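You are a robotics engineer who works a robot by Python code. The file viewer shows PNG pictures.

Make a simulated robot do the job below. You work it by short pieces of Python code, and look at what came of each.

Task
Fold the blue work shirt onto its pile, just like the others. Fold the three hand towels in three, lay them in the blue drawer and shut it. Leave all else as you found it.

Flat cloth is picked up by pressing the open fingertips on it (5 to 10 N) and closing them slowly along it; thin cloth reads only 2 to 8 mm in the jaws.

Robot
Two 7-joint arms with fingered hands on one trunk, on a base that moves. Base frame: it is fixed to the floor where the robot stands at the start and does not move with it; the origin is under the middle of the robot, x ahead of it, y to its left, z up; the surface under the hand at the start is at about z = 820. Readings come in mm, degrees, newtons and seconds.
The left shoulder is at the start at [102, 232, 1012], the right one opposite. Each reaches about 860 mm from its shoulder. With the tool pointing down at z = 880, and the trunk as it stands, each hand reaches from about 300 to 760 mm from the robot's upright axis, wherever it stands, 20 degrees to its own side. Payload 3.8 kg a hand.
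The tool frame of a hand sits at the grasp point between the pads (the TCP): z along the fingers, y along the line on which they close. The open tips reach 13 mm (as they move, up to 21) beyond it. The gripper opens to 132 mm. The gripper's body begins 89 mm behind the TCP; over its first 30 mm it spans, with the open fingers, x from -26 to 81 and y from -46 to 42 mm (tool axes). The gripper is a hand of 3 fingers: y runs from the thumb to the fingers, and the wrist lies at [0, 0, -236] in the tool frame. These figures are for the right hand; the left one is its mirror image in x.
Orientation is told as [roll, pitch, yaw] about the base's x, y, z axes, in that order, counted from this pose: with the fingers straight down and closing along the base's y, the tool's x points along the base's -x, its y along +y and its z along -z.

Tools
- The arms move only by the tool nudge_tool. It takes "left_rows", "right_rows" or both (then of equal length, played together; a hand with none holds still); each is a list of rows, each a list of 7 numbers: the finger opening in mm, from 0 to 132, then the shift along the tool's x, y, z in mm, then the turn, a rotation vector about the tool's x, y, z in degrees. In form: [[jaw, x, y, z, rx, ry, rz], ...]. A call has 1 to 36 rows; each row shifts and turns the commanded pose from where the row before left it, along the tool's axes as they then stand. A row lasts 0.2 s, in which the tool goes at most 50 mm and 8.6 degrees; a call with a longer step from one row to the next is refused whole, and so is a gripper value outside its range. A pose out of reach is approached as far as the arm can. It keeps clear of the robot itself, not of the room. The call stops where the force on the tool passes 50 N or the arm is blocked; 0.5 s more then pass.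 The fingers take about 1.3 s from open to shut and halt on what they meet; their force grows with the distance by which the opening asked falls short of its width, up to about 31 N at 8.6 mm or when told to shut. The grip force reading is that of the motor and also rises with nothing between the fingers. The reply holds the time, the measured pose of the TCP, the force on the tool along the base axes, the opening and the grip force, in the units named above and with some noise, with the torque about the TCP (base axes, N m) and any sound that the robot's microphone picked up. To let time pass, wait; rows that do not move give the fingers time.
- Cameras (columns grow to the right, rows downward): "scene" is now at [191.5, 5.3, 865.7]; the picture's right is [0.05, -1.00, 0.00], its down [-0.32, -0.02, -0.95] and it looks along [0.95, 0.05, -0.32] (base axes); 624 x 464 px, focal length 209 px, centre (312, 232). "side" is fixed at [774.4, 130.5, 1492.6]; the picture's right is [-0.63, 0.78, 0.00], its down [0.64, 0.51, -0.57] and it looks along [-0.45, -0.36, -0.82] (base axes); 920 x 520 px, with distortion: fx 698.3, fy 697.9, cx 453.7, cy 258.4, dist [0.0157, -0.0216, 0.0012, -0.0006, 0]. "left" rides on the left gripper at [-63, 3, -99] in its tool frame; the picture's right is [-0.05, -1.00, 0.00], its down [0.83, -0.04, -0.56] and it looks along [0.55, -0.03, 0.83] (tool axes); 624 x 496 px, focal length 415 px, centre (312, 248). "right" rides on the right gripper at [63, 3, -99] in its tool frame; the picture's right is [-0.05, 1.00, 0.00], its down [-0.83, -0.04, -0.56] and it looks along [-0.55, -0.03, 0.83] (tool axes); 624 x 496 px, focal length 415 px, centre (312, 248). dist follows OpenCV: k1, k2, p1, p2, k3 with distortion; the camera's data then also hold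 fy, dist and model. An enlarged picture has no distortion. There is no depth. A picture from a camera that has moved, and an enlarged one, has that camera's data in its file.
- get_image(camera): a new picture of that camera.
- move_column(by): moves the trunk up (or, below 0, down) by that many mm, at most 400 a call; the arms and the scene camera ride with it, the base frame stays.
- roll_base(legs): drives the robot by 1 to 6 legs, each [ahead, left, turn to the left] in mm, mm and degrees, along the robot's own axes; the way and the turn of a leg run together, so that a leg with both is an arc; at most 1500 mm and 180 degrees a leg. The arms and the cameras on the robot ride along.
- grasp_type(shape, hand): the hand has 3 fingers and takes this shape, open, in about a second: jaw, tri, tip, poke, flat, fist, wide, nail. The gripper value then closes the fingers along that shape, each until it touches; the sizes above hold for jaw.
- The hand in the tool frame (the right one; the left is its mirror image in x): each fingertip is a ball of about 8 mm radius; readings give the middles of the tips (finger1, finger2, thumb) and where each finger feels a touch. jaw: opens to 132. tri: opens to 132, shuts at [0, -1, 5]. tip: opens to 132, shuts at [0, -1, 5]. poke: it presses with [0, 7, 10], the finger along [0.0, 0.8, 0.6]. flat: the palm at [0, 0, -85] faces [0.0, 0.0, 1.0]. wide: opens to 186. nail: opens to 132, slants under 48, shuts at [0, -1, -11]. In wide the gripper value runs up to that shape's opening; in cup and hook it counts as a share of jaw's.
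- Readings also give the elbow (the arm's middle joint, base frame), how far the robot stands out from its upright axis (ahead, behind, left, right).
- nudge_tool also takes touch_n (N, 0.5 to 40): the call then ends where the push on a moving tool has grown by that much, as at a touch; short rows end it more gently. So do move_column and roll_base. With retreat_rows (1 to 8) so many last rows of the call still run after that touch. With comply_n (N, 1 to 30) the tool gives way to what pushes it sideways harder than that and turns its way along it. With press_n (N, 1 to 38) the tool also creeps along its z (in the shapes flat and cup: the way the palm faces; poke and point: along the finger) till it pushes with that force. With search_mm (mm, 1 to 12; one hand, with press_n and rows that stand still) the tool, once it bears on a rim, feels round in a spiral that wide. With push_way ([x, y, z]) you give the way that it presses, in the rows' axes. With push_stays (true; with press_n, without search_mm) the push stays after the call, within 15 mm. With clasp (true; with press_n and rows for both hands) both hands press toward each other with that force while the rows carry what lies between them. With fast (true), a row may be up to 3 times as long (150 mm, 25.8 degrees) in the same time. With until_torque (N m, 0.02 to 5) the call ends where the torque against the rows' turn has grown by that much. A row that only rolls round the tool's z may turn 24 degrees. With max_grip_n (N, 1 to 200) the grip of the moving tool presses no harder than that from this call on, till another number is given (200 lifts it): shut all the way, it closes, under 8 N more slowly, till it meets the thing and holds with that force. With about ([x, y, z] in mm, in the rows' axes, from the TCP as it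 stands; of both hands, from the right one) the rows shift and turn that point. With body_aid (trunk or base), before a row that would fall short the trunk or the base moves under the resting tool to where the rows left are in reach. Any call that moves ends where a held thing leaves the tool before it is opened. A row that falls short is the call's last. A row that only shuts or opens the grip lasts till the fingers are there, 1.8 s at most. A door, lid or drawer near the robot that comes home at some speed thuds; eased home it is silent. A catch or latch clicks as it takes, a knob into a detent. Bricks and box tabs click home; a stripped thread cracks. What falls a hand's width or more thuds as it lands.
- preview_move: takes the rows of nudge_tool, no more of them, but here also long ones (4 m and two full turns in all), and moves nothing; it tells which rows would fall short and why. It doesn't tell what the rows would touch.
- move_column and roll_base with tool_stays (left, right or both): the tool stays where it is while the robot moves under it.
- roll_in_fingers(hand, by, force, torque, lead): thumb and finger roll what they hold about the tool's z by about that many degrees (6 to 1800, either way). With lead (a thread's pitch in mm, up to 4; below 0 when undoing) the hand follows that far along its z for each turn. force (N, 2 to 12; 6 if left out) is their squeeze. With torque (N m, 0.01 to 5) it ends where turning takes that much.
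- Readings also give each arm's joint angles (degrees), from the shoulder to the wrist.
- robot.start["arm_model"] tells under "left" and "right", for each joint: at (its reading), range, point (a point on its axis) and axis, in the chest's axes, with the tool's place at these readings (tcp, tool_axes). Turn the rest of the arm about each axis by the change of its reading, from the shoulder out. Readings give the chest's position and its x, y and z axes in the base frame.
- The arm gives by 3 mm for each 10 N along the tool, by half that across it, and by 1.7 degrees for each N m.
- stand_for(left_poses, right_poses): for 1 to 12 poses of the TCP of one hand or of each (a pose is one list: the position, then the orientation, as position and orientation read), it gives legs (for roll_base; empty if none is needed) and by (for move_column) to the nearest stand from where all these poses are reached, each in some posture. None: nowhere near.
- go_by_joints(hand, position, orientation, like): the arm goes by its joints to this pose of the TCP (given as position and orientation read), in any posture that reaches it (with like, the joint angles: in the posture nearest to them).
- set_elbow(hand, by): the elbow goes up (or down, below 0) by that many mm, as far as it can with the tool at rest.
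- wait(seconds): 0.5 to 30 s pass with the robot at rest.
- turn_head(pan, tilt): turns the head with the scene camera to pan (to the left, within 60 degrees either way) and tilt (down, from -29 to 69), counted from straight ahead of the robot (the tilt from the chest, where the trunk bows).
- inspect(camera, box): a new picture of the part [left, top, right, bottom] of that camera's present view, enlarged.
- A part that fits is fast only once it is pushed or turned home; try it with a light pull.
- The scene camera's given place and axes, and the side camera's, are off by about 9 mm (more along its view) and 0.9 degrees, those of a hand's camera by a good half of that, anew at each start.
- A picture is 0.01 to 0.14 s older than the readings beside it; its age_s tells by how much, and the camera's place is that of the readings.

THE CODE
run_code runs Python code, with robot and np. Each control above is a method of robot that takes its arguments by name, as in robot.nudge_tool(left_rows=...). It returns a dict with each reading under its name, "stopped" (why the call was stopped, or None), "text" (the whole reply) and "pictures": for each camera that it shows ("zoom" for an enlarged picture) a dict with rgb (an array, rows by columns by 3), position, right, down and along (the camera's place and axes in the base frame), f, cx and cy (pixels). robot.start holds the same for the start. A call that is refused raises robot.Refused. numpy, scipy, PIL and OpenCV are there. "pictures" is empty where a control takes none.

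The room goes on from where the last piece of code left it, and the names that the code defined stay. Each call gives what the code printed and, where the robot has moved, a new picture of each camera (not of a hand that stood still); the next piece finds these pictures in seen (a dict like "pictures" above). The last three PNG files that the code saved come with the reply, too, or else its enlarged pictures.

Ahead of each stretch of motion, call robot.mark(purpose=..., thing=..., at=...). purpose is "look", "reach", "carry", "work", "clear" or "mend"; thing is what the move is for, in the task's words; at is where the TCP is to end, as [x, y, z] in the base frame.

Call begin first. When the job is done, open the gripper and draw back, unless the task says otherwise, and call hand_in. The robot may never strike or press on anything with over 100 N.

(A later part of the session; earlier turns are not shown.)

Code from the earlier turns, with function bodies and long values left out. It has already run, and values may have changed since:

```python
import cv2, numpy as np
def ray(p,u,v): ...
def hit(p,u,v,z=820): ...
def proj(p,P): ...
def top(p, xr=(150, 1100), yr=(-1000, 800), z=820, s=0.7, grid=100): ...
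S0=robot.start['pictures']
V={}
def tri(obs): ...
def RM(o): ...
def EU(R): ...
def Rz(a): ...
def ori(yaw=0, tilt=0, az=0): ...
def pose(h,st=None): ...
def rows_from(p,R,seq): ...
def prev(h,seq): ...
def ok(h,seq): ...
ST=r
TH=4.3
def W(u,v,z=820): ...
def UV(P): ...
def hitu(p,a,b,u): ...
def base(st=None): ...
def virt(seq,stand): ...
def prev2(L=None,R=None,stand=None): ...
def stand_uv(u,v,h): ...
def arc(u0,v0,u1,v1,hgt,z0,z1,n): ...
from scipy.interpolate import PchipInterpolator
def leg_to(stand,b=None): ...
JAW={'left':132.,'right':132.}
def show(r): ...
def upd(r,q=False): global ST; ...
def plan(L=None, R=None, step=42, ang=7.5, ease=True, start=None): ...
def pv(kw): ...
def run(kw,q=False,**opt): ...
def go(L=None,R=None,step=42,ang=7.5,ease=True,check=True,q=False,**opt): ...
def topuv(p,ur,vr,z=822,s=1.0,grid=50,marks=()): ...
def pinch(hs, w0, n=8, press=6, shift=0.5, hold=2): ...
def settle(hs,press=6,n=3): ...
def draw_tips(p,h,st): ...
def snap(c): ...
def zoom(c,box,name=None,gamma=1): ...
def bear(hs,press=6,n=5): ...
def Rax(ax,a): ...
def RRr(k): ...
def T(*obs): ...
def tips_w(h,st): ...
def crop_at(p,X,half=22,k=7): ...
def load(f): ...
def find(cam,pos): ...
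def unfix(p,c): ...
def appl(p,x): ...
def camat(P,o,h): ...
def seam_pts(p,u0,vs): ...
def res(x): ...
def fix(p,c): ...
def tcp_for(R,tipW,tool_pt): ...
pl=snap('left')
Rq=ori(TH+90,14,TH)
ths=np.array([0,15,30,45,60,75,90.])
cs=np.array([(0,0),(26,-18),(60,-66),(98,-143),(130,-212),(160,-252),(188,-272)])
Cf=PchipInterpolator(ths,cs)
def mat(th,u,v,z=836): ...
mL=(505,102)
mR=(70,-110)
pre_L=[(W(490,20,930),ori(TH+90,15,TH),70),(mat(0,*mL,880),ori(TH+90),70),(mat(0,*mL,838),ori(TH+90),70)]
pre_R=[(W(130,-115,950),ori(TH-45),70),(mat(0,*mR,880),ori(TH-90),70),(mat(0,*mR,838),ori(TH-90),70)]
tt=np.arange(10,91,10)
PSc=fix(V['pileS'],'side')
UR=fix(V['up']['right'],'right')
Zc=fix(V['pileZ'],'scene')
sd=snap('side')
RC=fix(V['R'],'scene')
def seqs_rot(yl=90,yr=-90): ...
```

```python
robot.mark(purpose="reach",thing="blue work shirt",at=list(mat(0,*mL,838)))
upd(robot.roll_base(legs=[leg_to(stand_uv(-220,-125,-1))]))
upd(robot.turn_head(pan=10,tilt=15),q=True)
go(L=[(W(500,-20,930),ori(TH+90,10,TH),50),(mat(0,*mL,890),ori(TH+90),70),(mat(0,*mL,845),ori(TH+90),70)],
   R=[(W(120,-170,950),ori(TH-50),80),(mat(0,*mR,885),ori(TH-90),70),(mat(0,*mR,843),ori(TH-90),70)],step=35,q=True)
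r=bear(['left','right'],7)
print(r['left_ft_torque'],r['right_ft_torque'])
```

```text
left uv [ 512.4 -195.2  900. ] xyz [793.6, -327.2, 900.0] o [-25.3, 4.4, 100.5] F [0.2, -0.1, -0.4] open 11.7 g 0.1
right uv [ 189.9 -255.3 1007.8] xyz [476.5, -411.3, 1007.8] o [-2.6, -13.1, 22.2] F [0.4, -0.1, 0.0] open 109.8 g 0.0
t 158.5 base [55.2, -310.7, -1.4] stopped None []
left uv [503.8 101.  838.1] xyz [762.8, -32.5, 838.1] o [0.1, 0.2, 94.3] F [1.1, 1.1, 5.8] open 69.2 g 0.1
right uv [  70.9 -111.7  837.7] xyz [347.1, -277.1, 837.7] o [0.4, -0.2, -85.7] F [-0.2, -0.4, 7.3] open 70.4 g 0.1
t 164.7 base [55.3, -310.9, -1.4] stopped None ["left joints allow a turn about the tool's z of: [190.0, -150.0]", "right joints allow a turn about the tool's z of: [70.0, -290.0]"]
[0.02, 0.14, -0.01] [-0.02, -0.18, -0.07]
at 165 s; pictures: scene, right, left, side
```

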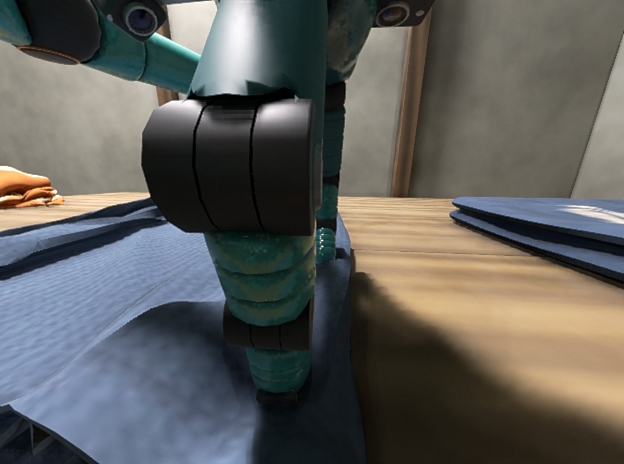

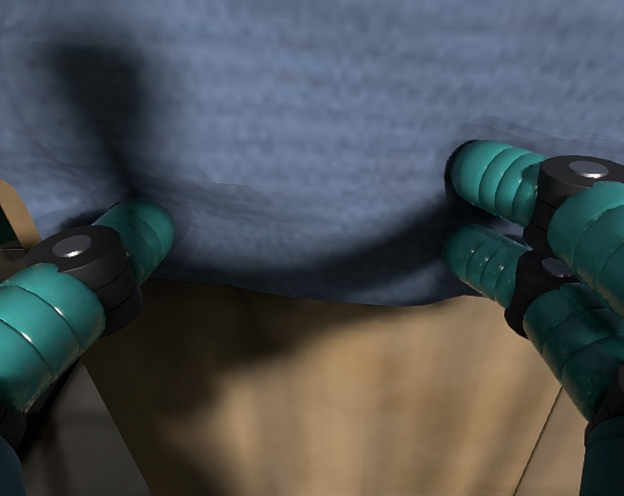

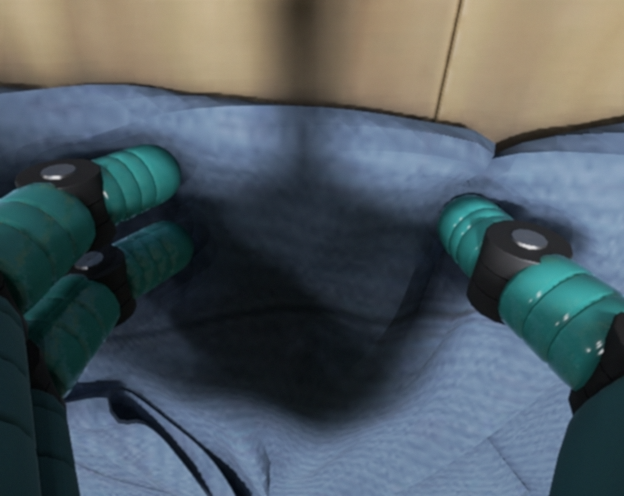

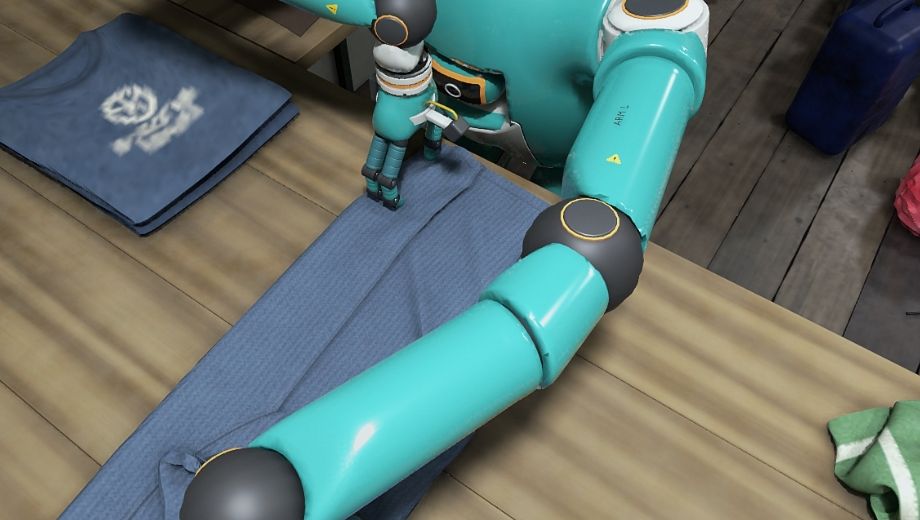

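```python
def rot_rows(t0,t1,n):
    ts=t0+(t1-t0)*(lambda x:x)(np.cumsum(np.r_[0.4,0.8,np.ones(n-4),0.8,0.4])/(n-1.6))
    kw={}
    for h,m,y0 in (('left',mL,90),('right',mR,-90)):
        kw[h+'_rows']=rows_from(mat(t0,*m),ori(TH+y0+t0),[(mat(t,*m),ori(TH+y0+t),70) for t in ts])
    return kw
robot.mark(purpose="carry",thing="blue work shirt",at=list(mat(40,*mL)))
kw=rot_rows(0,40,22); print(pv(kw))
run(kw,press_n=7)
topuv(snap('side'),(-60,620),(-400,450),z=828,s=1.2).save('b.png')
```

```text
every row is in reach
left uv [407.9 283.7 837.2] xyz [653.5, 142.5, 837.2] o [-0.1, 0.3, 134.4] F [3.0, 0.7, 7.2] open 69.7 g 0.2
right uv [ 209.7 -155.4  836.7] xyz [488.8, -310.2, 836.7] o [0.4, 0.2, -45.5] F [-2.0, 2.0, 6.5] open 70.3 g 0.1
t 169.7 base [55.3, -310.9, -1.4] stopped None ["left joints allow a turn about the tool's z of: [220.0, -110.0]", "right joints allow a turn about the tool's z of: [130.0, -220.0]"]
at 170 s; pictures: scene, right, left, side, b.png
```

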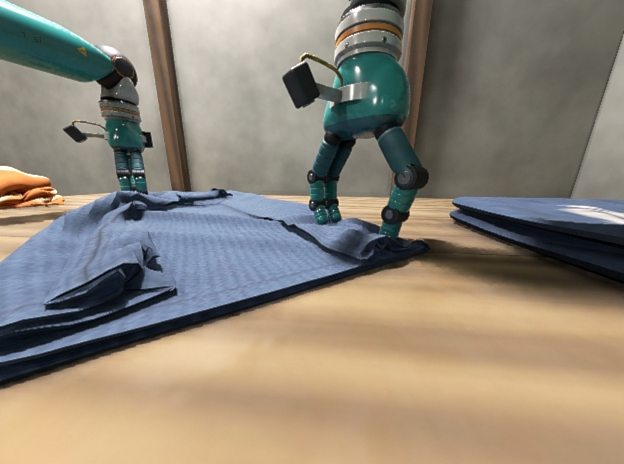

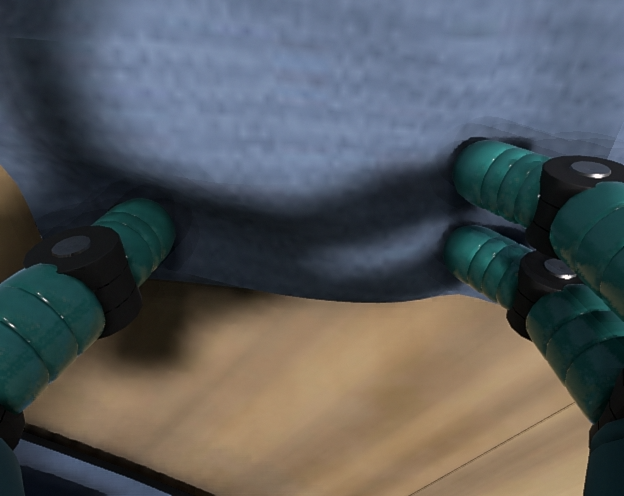

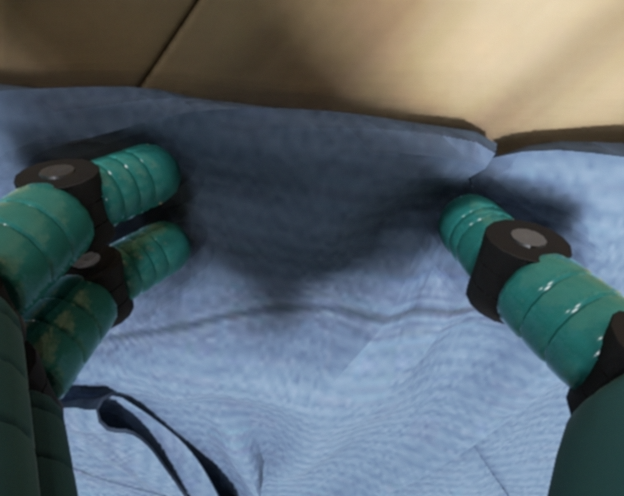

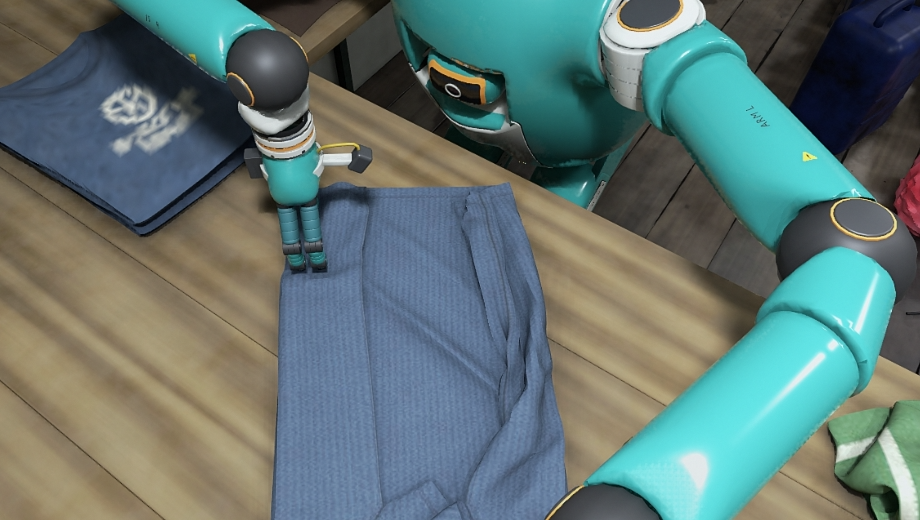

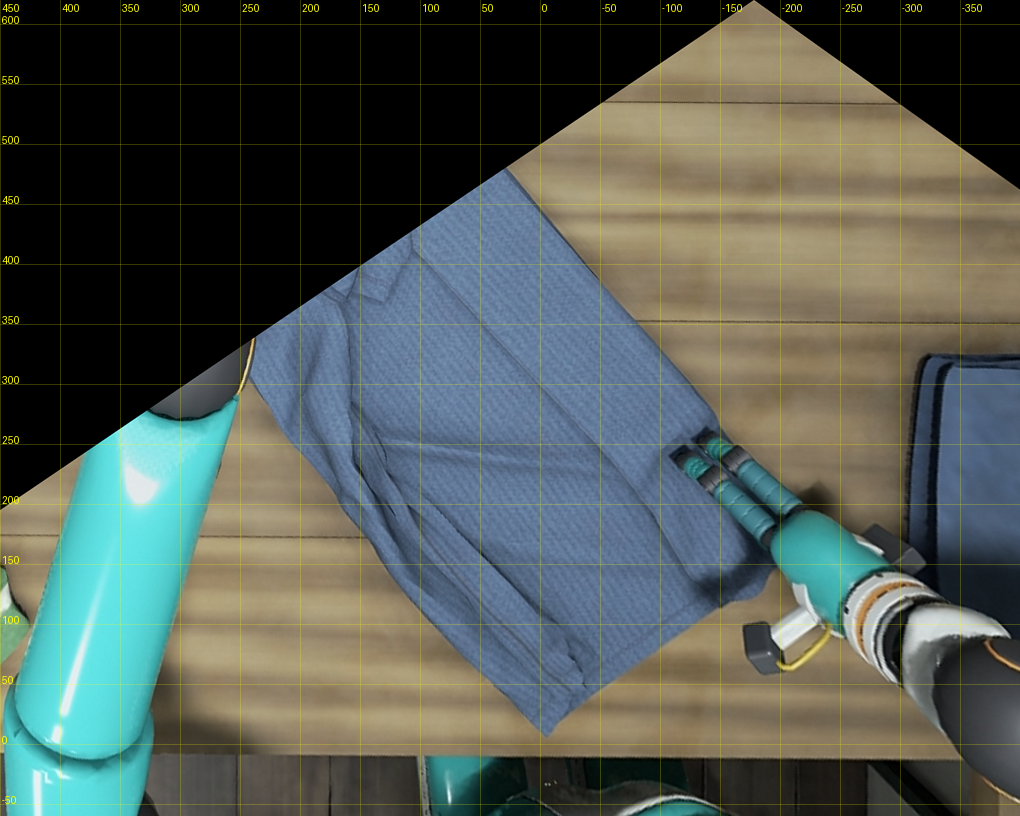

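```python
robot.mark(purpose="carry",thing="blue work shirt",at=list(mat(90,*mL)))
kw=rot_rows(40,90,24); t=pv(kw); print(t)
if t.startswith('every'): run(kw,press_n=7)
topuv(snap('side'),(-60,620),(-500,480),z=828,s=1.2).save('b.png')
```

```text
left hand would fall short: row 24 (row 24: joint 2, 4 at its end (1 is at the shoulder); short by 8.0 mm and 1.0 degrees; another posture of the arm reaches the last pose; with body_aid the robot looks for a place from which the rows are in reach)
at 170 s; pictures: scene, side, b.png
```

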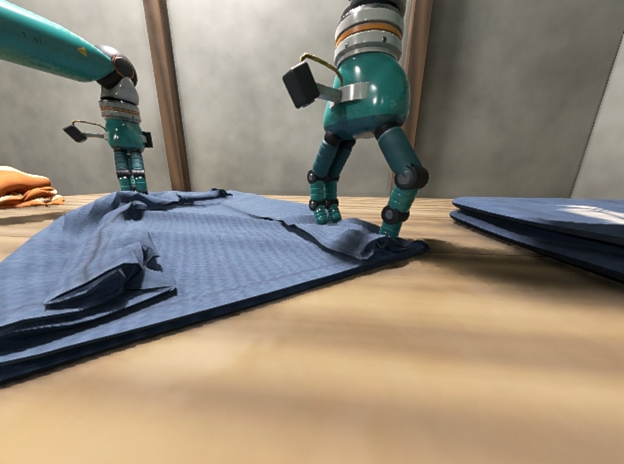

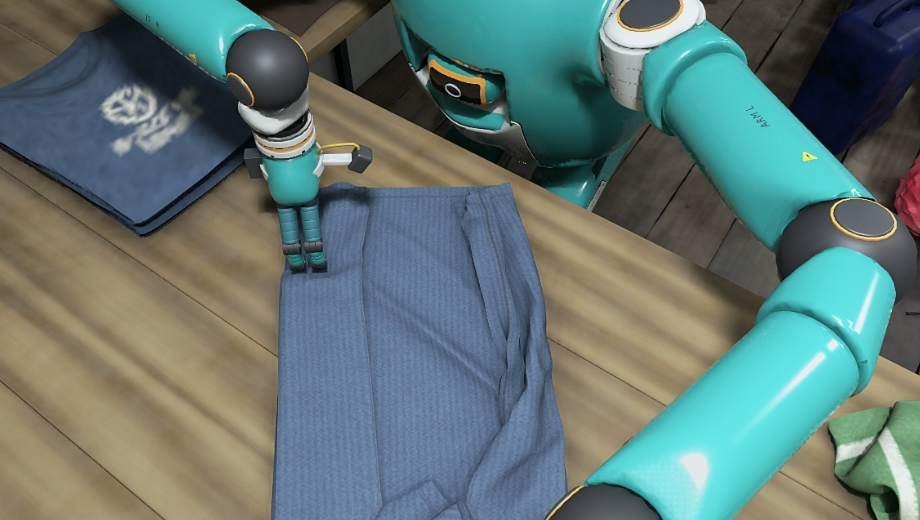

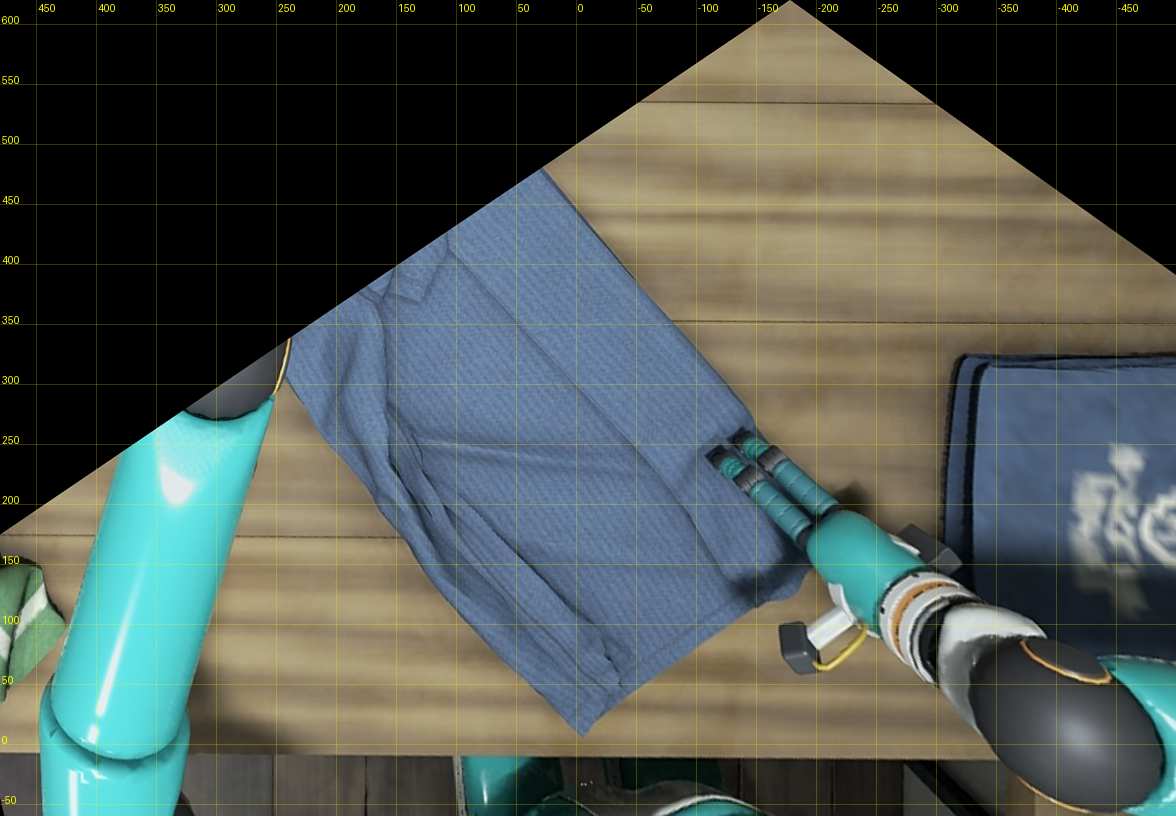

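```python
robot.mark(purpose="carry",thing="blue work shirt",at=list(mat(88.5,*mL)))
kw=rot_rows(40,88.5,23); t=pv(kw); print(t)
if t.startswith('every'): run(kw,press_n=7)
topuv(snap('side'),(-60,620),(-500,480),z=828,s=1.2).save('b.png')
```

```text
every row is in reach
left uv [ 99.1 234.1 836.6] xyz [349.3, 69.9, 836.6] o [0.2, 0.6, -177.0] F [2.5, -1.2, 10.7] open 69.7 g 0.0
right uv [ 296.7 -205.3  838.6] xyz [579.3, -353.5, 838.6] o [-0.1, 0.0, 2.8] F [0.5, -0.9, 6.1] open 71.6 g 0.0
t 174.9 base [55.4, -310.9, -1.4] stopped None ["left joints allow a turn about the tool's z of: [290.0, -50.0]", "right joints allow a turn about the tool's z of: [220.0, -150.0]"]
at 175 s; pictures: scene, right, left, side, b.png
```

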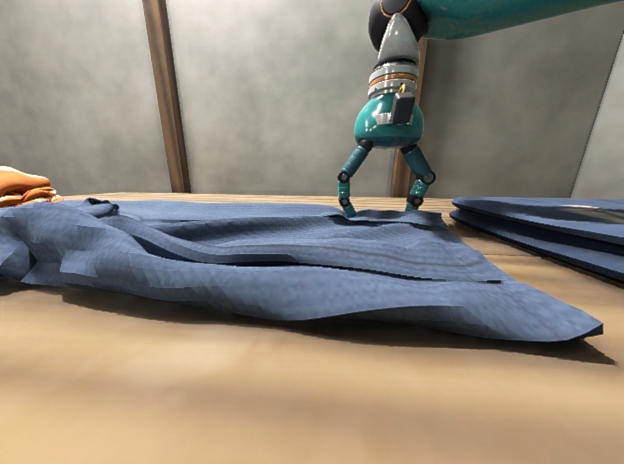

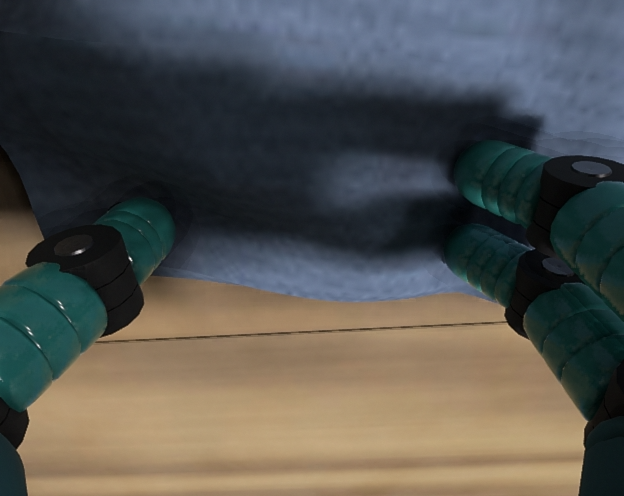

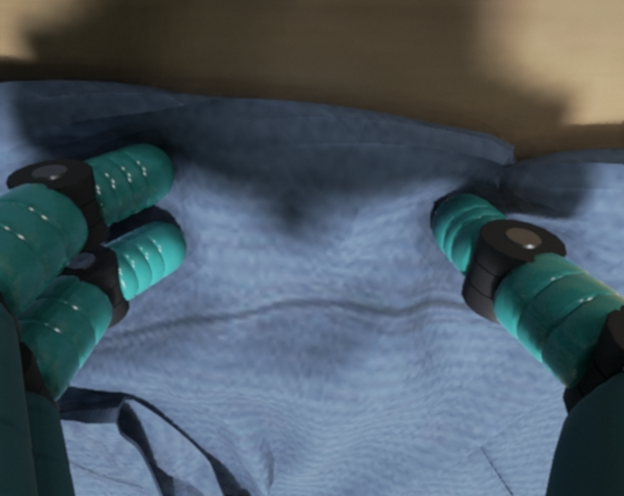

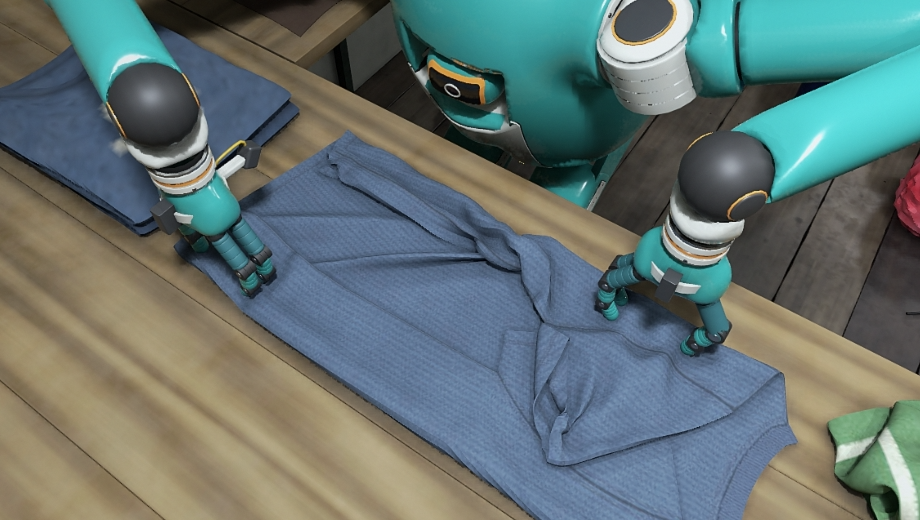

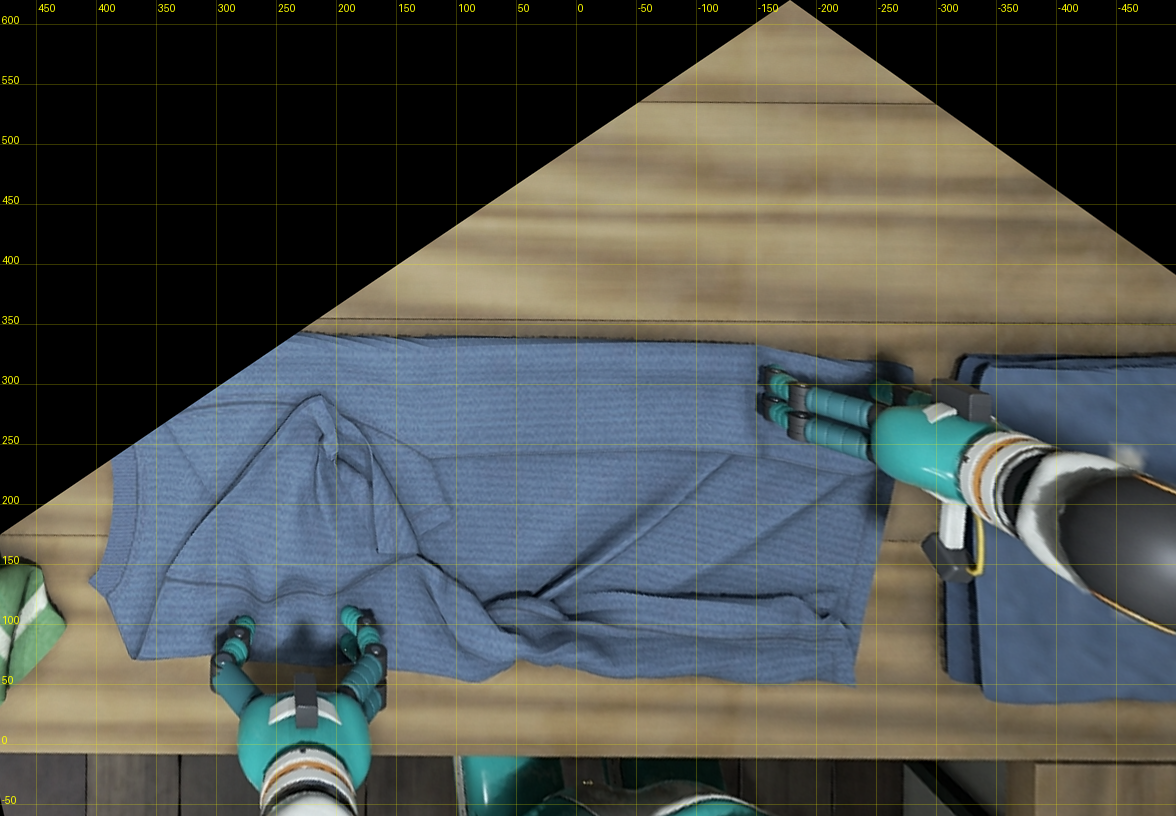

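```python
UL=fix(V['up']['left'],'left')
def hitx(p,a,b,x):
    d=ray(p,a,b);o=np.array(p['position']); return o+d*(x-o[0])/d[0]
for px in [(243,490),(250,440),(262,400),(290,362),(522,490),(500,430),(470,385),(432,355)]:
    out=[]
    for x in (20,70,120):
        X=hitx(UL,*px,x); d=X-np.array([-15.9,-1.2,1182.8]); xc=d[0]*.9921-d[2]*.1256; zc=d[0]*.1256+d[2]*.9921
        out.append((round(54+xc*.847+zc*.531),round(d[1]),round(1008-xc*.531+zc*.847)))
    print(px,out)
for vb,hd in [(-140,-25),(-140,-32),(-150,-38)]:
  for t1 in (0,10,20,30,40):
    Ls=[(W(200,50,930),ori(TH+140),44),(W(290,-258,900),ori(TH+90),44),(W(290,-258,836),ori(TH+90),44),(W(275,-300,910),ori(TH+90,t1*.3,TH-65),0),(W(275,-630,900),ori(TH+90,t1,TH-75),0),(W(275,-630,865),ori(TH+90,t1,TH-75),0)]
    Rs=[(W(200,-350,930),ori(TH-45),44),(W(85,-212,900),ori(TH-90),44),(W(85,-212,836),ori(TH-90),44),(W(100,-300,910),ori(TH-90),0),(W(100,-630,900),ori(TH-90),0),(W(100,-630,865),ori(TH-90),0)]
    t=prev2(Ls,Rs,stand_uv(-225,vb,hd))
    if t.startswith('every'): break
  print(vb,hd,t1,t.replace('\n',' | ')[:330])
```

```text
(243, 490) [(20, 193, 850), (76, 187, 851), (131, 181, 852)]
(250, 440) [(-9, 192, 786), (49, 186, 792), (107, 181, 798)]
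(262, 400) [(-39, 181, 723), (22, 176, 735), (82, 172, 746)]
(290, 362) [(-72, 138, 650), (-9, 137, 668), (54, 137, 686)]
(522, 490) [(17, -191, 844), (73, -164, 845), (129, -137, 847)]
(500, 430) [(-20, -195, 762), (39, -167, 770), (97, -140, 779)]
(470, 385) [(-56, -175, 686), (6, -149, 701), (68, -123, 716)]
(432, 355) [(-83, -124, 627), (-19, -103, 647), (45, -81, 666)]
-140 -25 30 every row is in reach
-140 -32 20 every row is in reach
-150 -38 40 left hand would fall short: row 1 (row 1: joint 2, 4 at its end (1 is at the shoulder); short by 129.0 mm and 2.0 degrees; another posture of the arm reaches the last pose; with body_aid the robot looks for a place from which the rows are in reach)
at 176 s; pictures: scene, side
```

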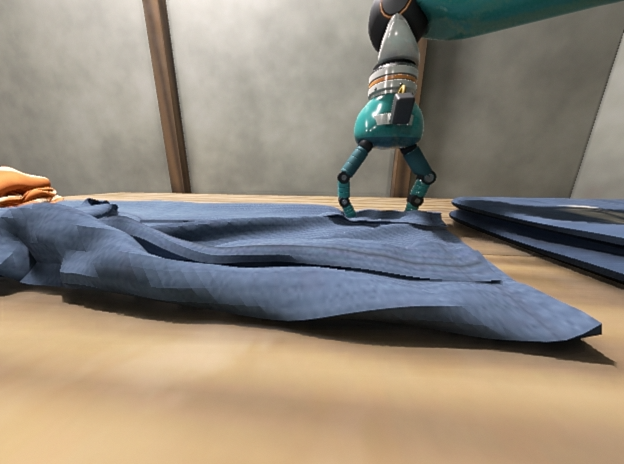

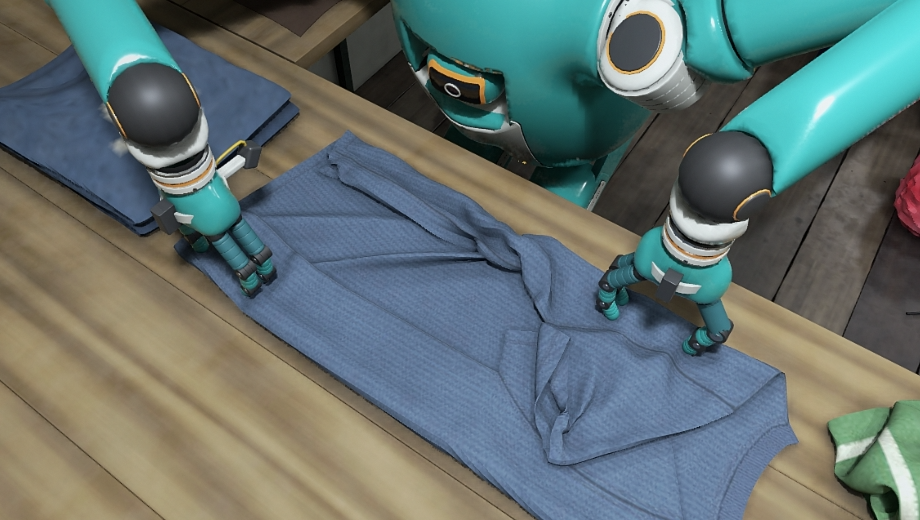

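```python
robot.mark(purpose="reach",thing="blue work shirt",at=list(W(74,-196,838)))
RR=pose('right')[1]
go(R=[(W(296,-205,858),RR,71),(W(270,-204,885),ori(TH),71),(W(120,-198,890),ori(TH,2,TH+90),46),(W(74,-196,868),ori(TH,2,TH+90),46)],step=30)
topuv(snap('right'),(20,220),(-300,-100),z=830,s=3,grid=20).save('a.png')
```

```text
left uv [ 98.1 234.1 837.8] xyz [348.3, 69.8, 837.8] o [0.3, 0.3, -176.8] F [2.0, -1.9, 11.2] open 70.4 g 0.0
right uv [  75.7 -194.8  862.6] xyz [358.1, -359.6, 862.6] o [1.7, 0.0, 4.6] F [0.3, 0.0, -1.2] open 45.2 g 0.0
t 178.6 base [55.3, -310.9, -1.4] stopped None ["right joints allow a turn about the tool's z of: [170.0, -190.0]"]
at 179 s; pictures: scene, right, side, a.png
```

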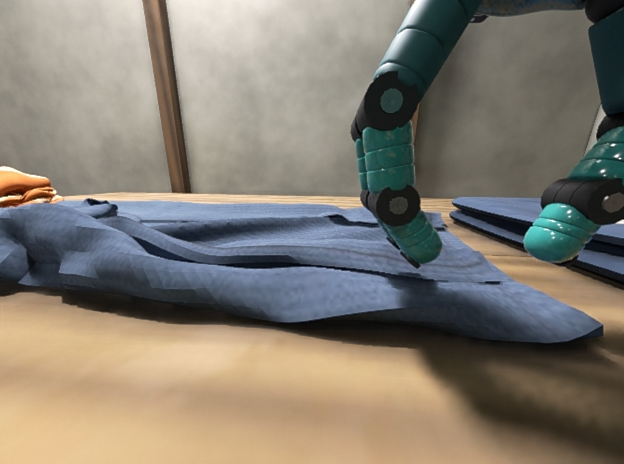

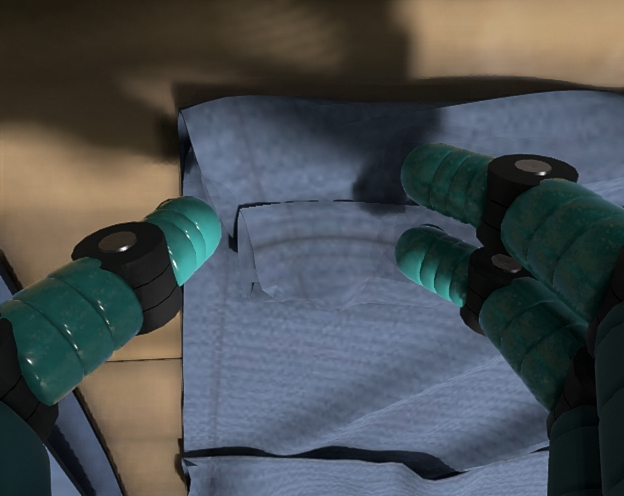

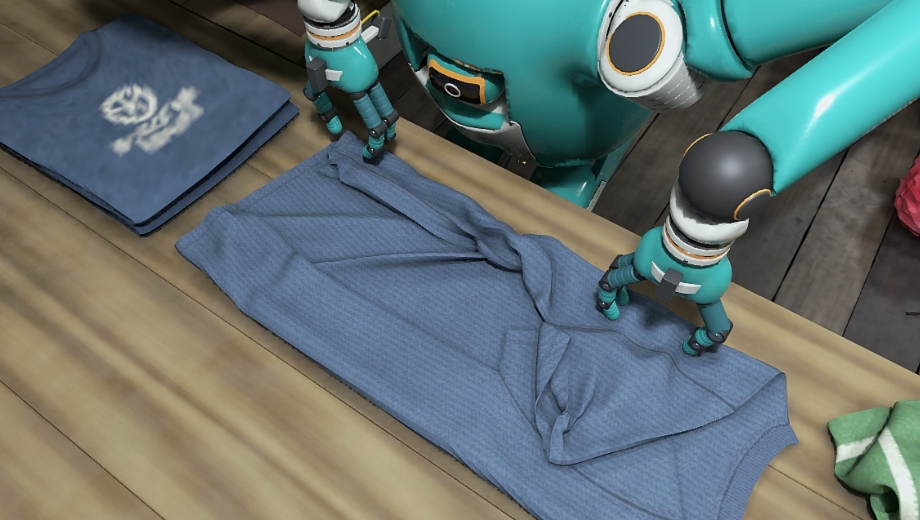

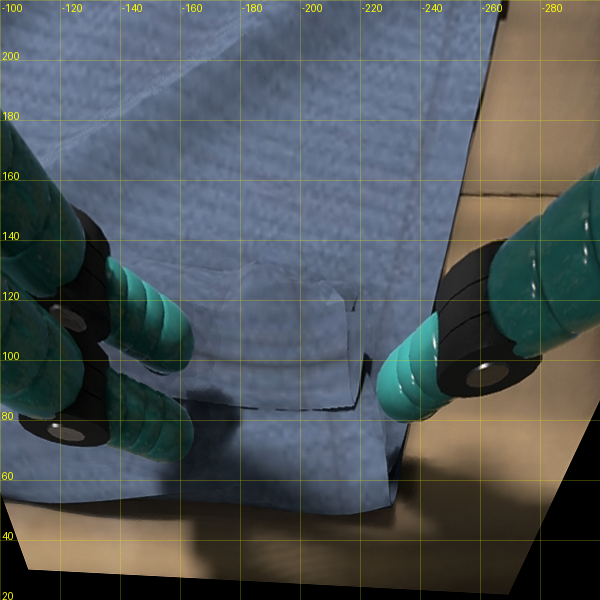

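```python
robot.mark(purpose="work",thing="blue work shirt",at=list(W(69,-196,836)))
go(R=[(W(69,-191,843),ori(TH,2,TH+90),46)],step=14,q=True)
r=bear(['right'],7); print(r['right_fingertips'],r['right_ft_torque'])
def pinch2(spec,w0,n=10,press=7,hold=3,roll=0.6):
    # spec: hand -> total TCP shift along tool y while closing
    kw={}
    for h,s in spec.items():
        rows=[[float(j),0,s/n,0,(-roll if k>=4 else 0),0,0] for k,j in enumerate(np.linspace(w0,0,n+1)[1:])]
        kw[h+'_rows']=rows+[[0]*7]*hold
    r=robot.nudge_tool(**kw,press_n=press)
    for h in spec: JAW[h]=0.
    upd(r); print({h:r[h+'_fingertips'] for h in spec}); return r
pinch2({'right':-4},46)
```

```text
left uv [ 98.  234.3 837.9] xyz [348.2, 70.0, 837.9] o [0.4, 0.3, -177.0] F [2.5, -1.2, 12.6] open 70.3 g 0.0
right uv [  68.9 -191.1  837.2] xyz [351.0, -356.4, 837.2] o [2.2, -0.2, 4.2] F [-0.5, -0.3, 6.5] open 46.3 g 0.2
t 181.6 base [55.3, -310.9, -1.4] stopped None ["right joints allow a turn about the tool's z of: [160.0, -190.0]"]
[[11.9, 30.6, 5.1], [-11.6, 31.2, 4.9], [-0.7, -32.8, 4.3]] [-0.04, -0.04, -0.01]
left uv [ 98.1 234.4 837.8] xyz [348.2, 70.1, 837.8] o [0.5, 0.3, -177.0] F [1.6, -1.8, 12.6] open 69.8 g 0.0
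right uv [  69.3 -193.9  833.3] xyz [351.6, -359.2, 833.3] o [5.7, -0.3, 4.3] F [-0.7, 1.6, 6.1] open 10.8 g 30.6
t 186.0 base [55.3, -310.9, -1.4] stopped None ["right joints allow a turn about the tool's z of: [160.0, -190.0]"]
{'right': [[12.5, 8.0, 2.1], [-11.4, 8.2, 2.1], [-0.6, -5.5, 0.9]]}
at 186 s; pictures: scene, right, side
```

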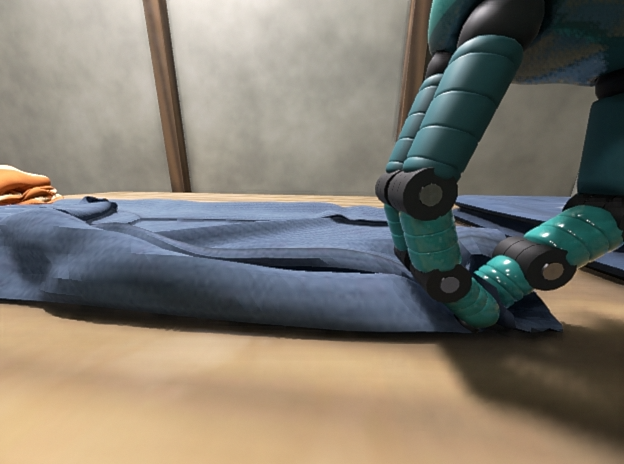

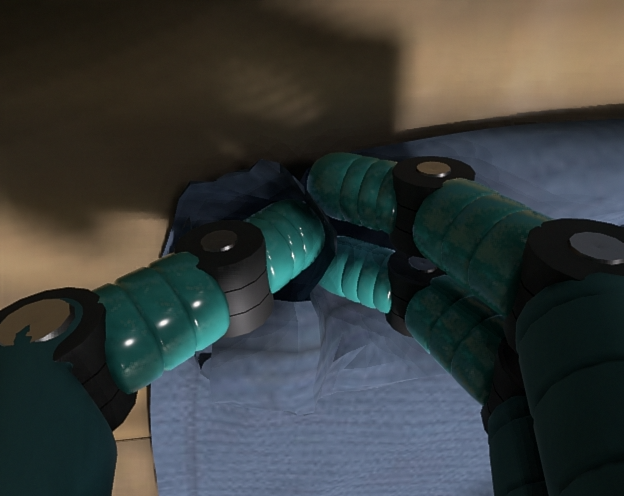

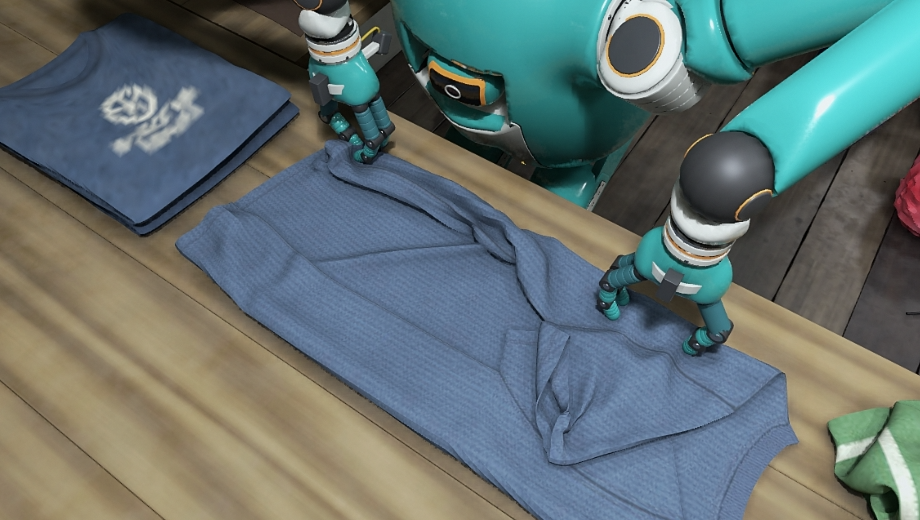

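```python
for yl in (180,0):
  Lpre=[(W(100,234,880),ori(TH+180),70),(W(200,100,900),ori(TH+180-(180-yl)*.4),50),(W(280,-120,900),ori(TH+180-(180-yl)*.8),46),(W(297,-240,870),ori(TH+yl),46),(W(297,-240,836),ori(TH+yl),46)]
  Rpre=[(W(69,-200,845),ori(TH),0)]*5
  print(yl,'here:',prev2(Lpre,Rpre)[:200])
  for vb,hd in [(-135,-25),(-135,-32)]:
    for t1 in (0,10,20,30,40):
        Ls=[(W(250,0,930),ori(TH+180-(180-yl)*.5),44),(W(297,-240,880),ori(TH+yl),44),(W(297,-330,910),ori(TH+yl,t1*.3,TH-65),0),(W(297,-605,900),ori(TH+yl,t1,TH-75),0),(W(297,-605,865),ori(TH+yl,t1,TH-75),0)]
        Rs=[(W(69,-240,880),ori(TH),0),(W(69,-240,880),ori(TH),0),(W(72,-330,910),ori(TH),0),(W(75,-605,900),ori(TH),0),(W(75,-605,865),ori(TH),0)]
        t=prev2(Ls,Rs,stand_uv(-236,vb,hd))
        if t.startswith('every'): break
    print('  ',vb,hd,t1,t.replace('\n',' | ')[:250])
```

```text
180 here: every row is in reach
   -135 -25 40 left hand would fall short: row 2, 3, 4, 5 (row 2: joint 2, 7 at its end (1 is at the shoulder); short by 23.0 mm and 0.0 degrees; another posture of the arm reaches the last pose; with body_aid the robot looks for a place from which the rows are in 
   -135 -32 40 left hand would fall short: row 3, 4, 5 (row 3: joint 2, 7 at its end (1 is at the shoulder); short by 60.0 mm and 7.0 degrees; another posture of the arm reaches the last pose; with body_aid the robot looks for a place from which the rows are in rea
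0 here: every row is in reach
   -135 -25 30 every row is in reach
   -135 -32 20 every row is in reach
at 186 s; pictures: scene, side
```

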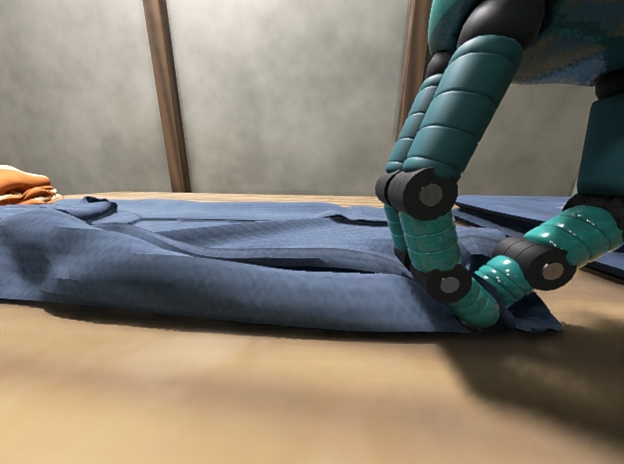

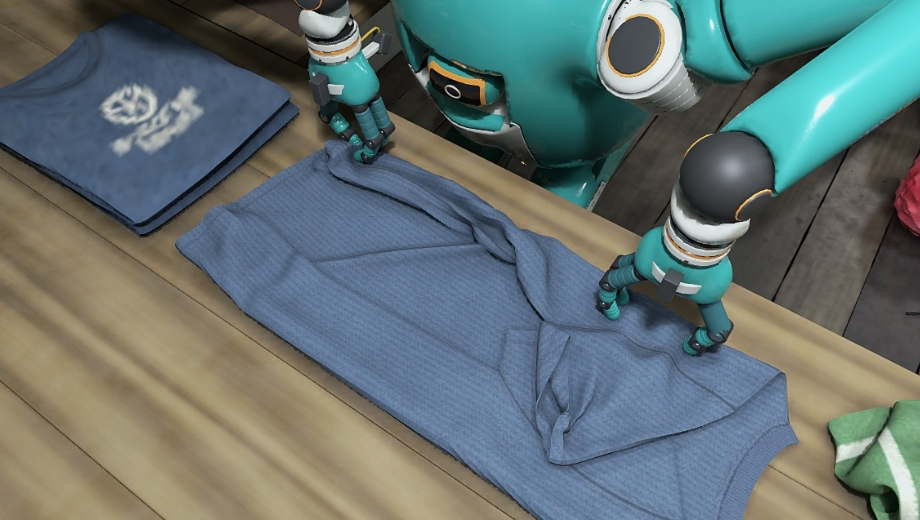

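```python
robot.mark(purpose="reach",thing="blue work shirt",at=list(W(302,-241,866)))
RR=pose('right')[1]; RL=pose('left')[1]
go(R=[(W(68,-204,843),RR,0)],step=6,q=True); print(ST['right_wrist_force'])
go(L=[(W(99,234,860),RL,70),(W(115,220,890),ori(TH+170),70),(W(200,100,905),ori(TH+110),50),(W(280,-120,905),ori(TH+35),46),(W(302,-232,885),ori(TH,2,TH+90),46),(W(302,-241,866),ori(TH,2,TH+90),46)],step=40,ang=8)
topuv(snap('left'),(200,400),(-340,-140),z=830,s=3,grid=20).save('a.png')
```

```text
[-0.8, -0.4, -0.1]
left uv [ 299.9 -240.4  856.2] xyz [585.1, -388.2, 856.2] o [2.5, 0.5, 3.9] F [-0.6, -0.4, 0.1] open 46.8 g 0.0
right uv [  67.2 -203.8  841.3] xyz [350.3, -369.2, 841.3] o [5.7, -0.3, 4.4] F [-0.5, -0.4, -0.4] open 9.7 g 31.0
t 192.2 base [55.3, -310.9, -1.4] stopped None ["left joints allow a turn about the tool's z of: [160.0, -180.0]"]
at 192 s; pictures: scene, right, left, side, a.png
```

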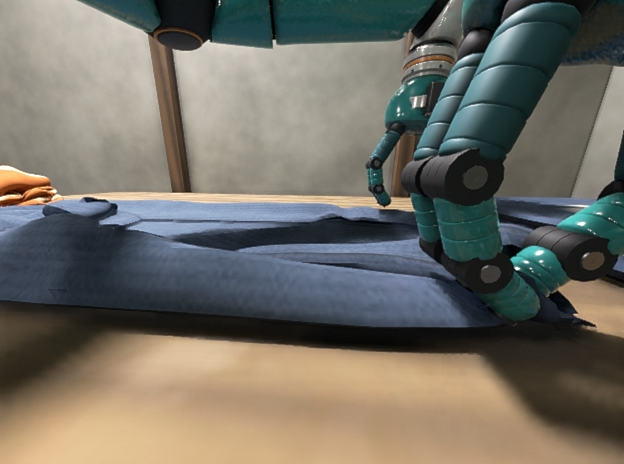

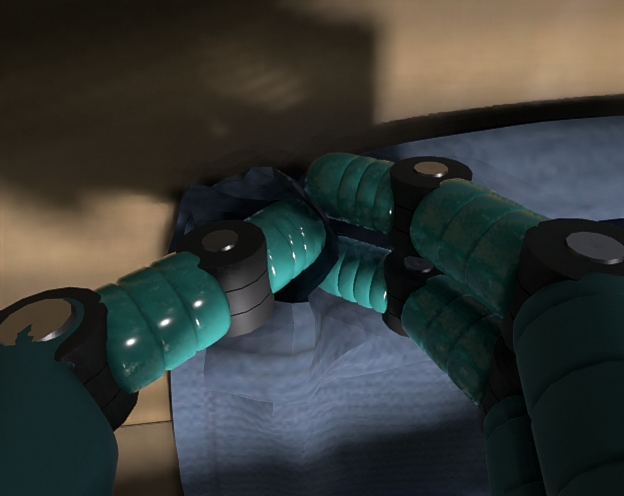

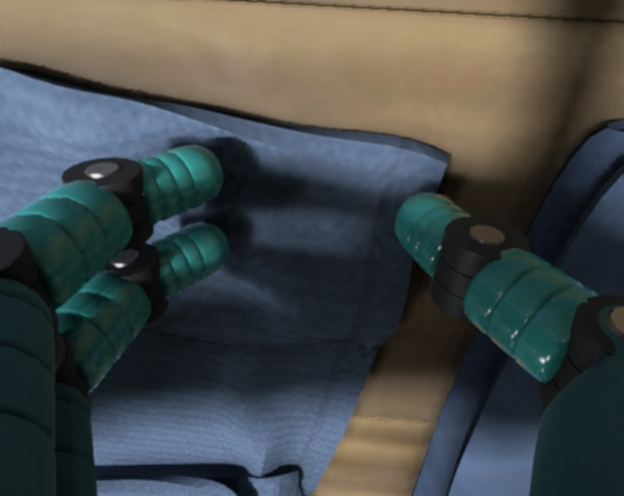

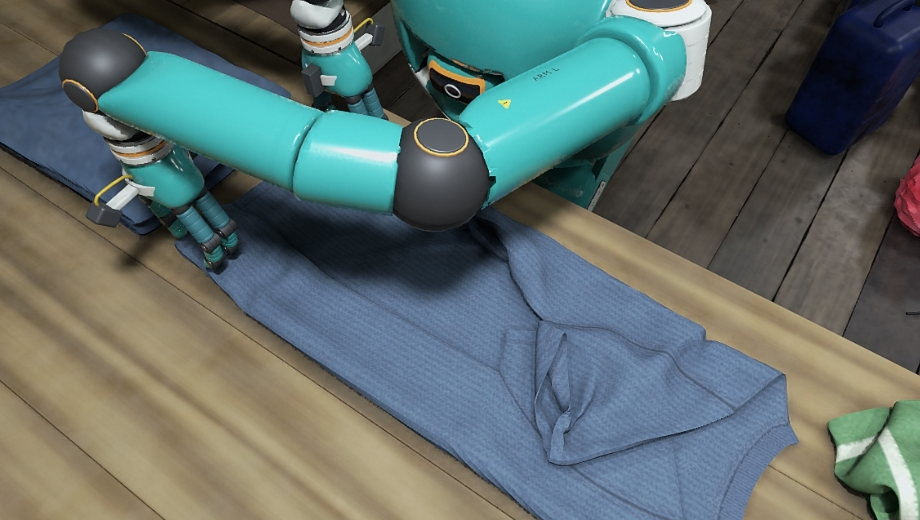

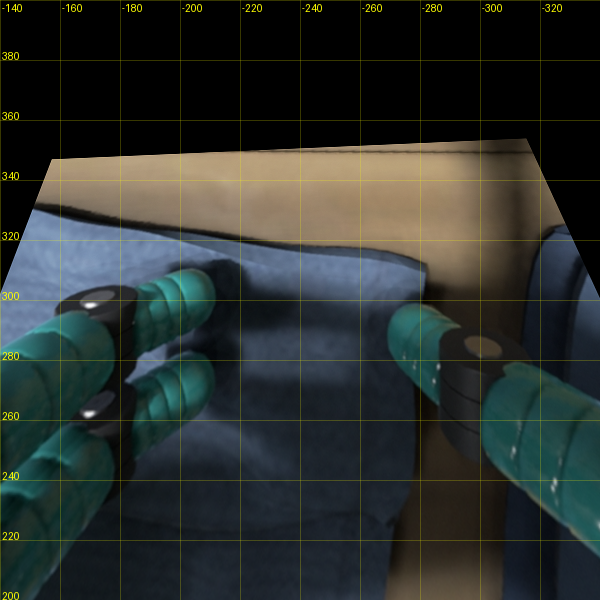

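```python
robot.mark(purpose="work",thing="blue work shirt",at=list(W(298,-232,835)))
go(L=[(W(298,-242,843),ori(TH,2,TH+90),46)],step=10,q=True)
r=bear(['left'],7); print(r['left_fingertips'],r['left_ft_torque'])
pinch2({'left':10},46)
```

```text
left uv [ 298.7 -243.2  838.5] xyz [584.1, -391.1, 838.5] o [1.7, -0.2, 4.5] F [0.4, -0.3, 6.6] open 46.2 g 0.1
right uv [  66.9 -203.8  841.3] xyz [350.0, -369.2, 841.3] o [5.7, -0.3, 4.3] F [-0.5, 0.6, 0.6] open 9.7 g 31.3
t 194.2 base [55.3, -310.9, -1.4] stopped None ["left joints allow a turn about the tool's z of: [160.0, -180.0]"]
[[-11.9, 31.1, 4.7], [11.6, 31.5, 4.8], [0.2, -32.5, 4.3]] [-0.1, -0.04, -0.02]
left uv [ 298.4 -234.1  833.3] xyz [583.1, -382.1, 833.3] o [5.1, -0.2, 4.4] F [-0.3, -1.8, 6.5] open 13.0 g 30.8
right uv [  66.9 -204.   841.3] xyz [350.0, -369.4, 841.3] o [5.7, -0.3, 4.3] F [0.3, 0.1, -0.4] open 9.7 g 30.7
t 196.9 base [55.3, -310.9, -1.4] stopped None ["left joints allow a turn about the tool's z of: [160.0, -180.0]"]
{'left': [[-11.8, 10.3, 3.3], [12.3, 9.4, 3.5], [0.2, -7.5, 0.5]]}
at 197 s; pictures: scene, left, side
```

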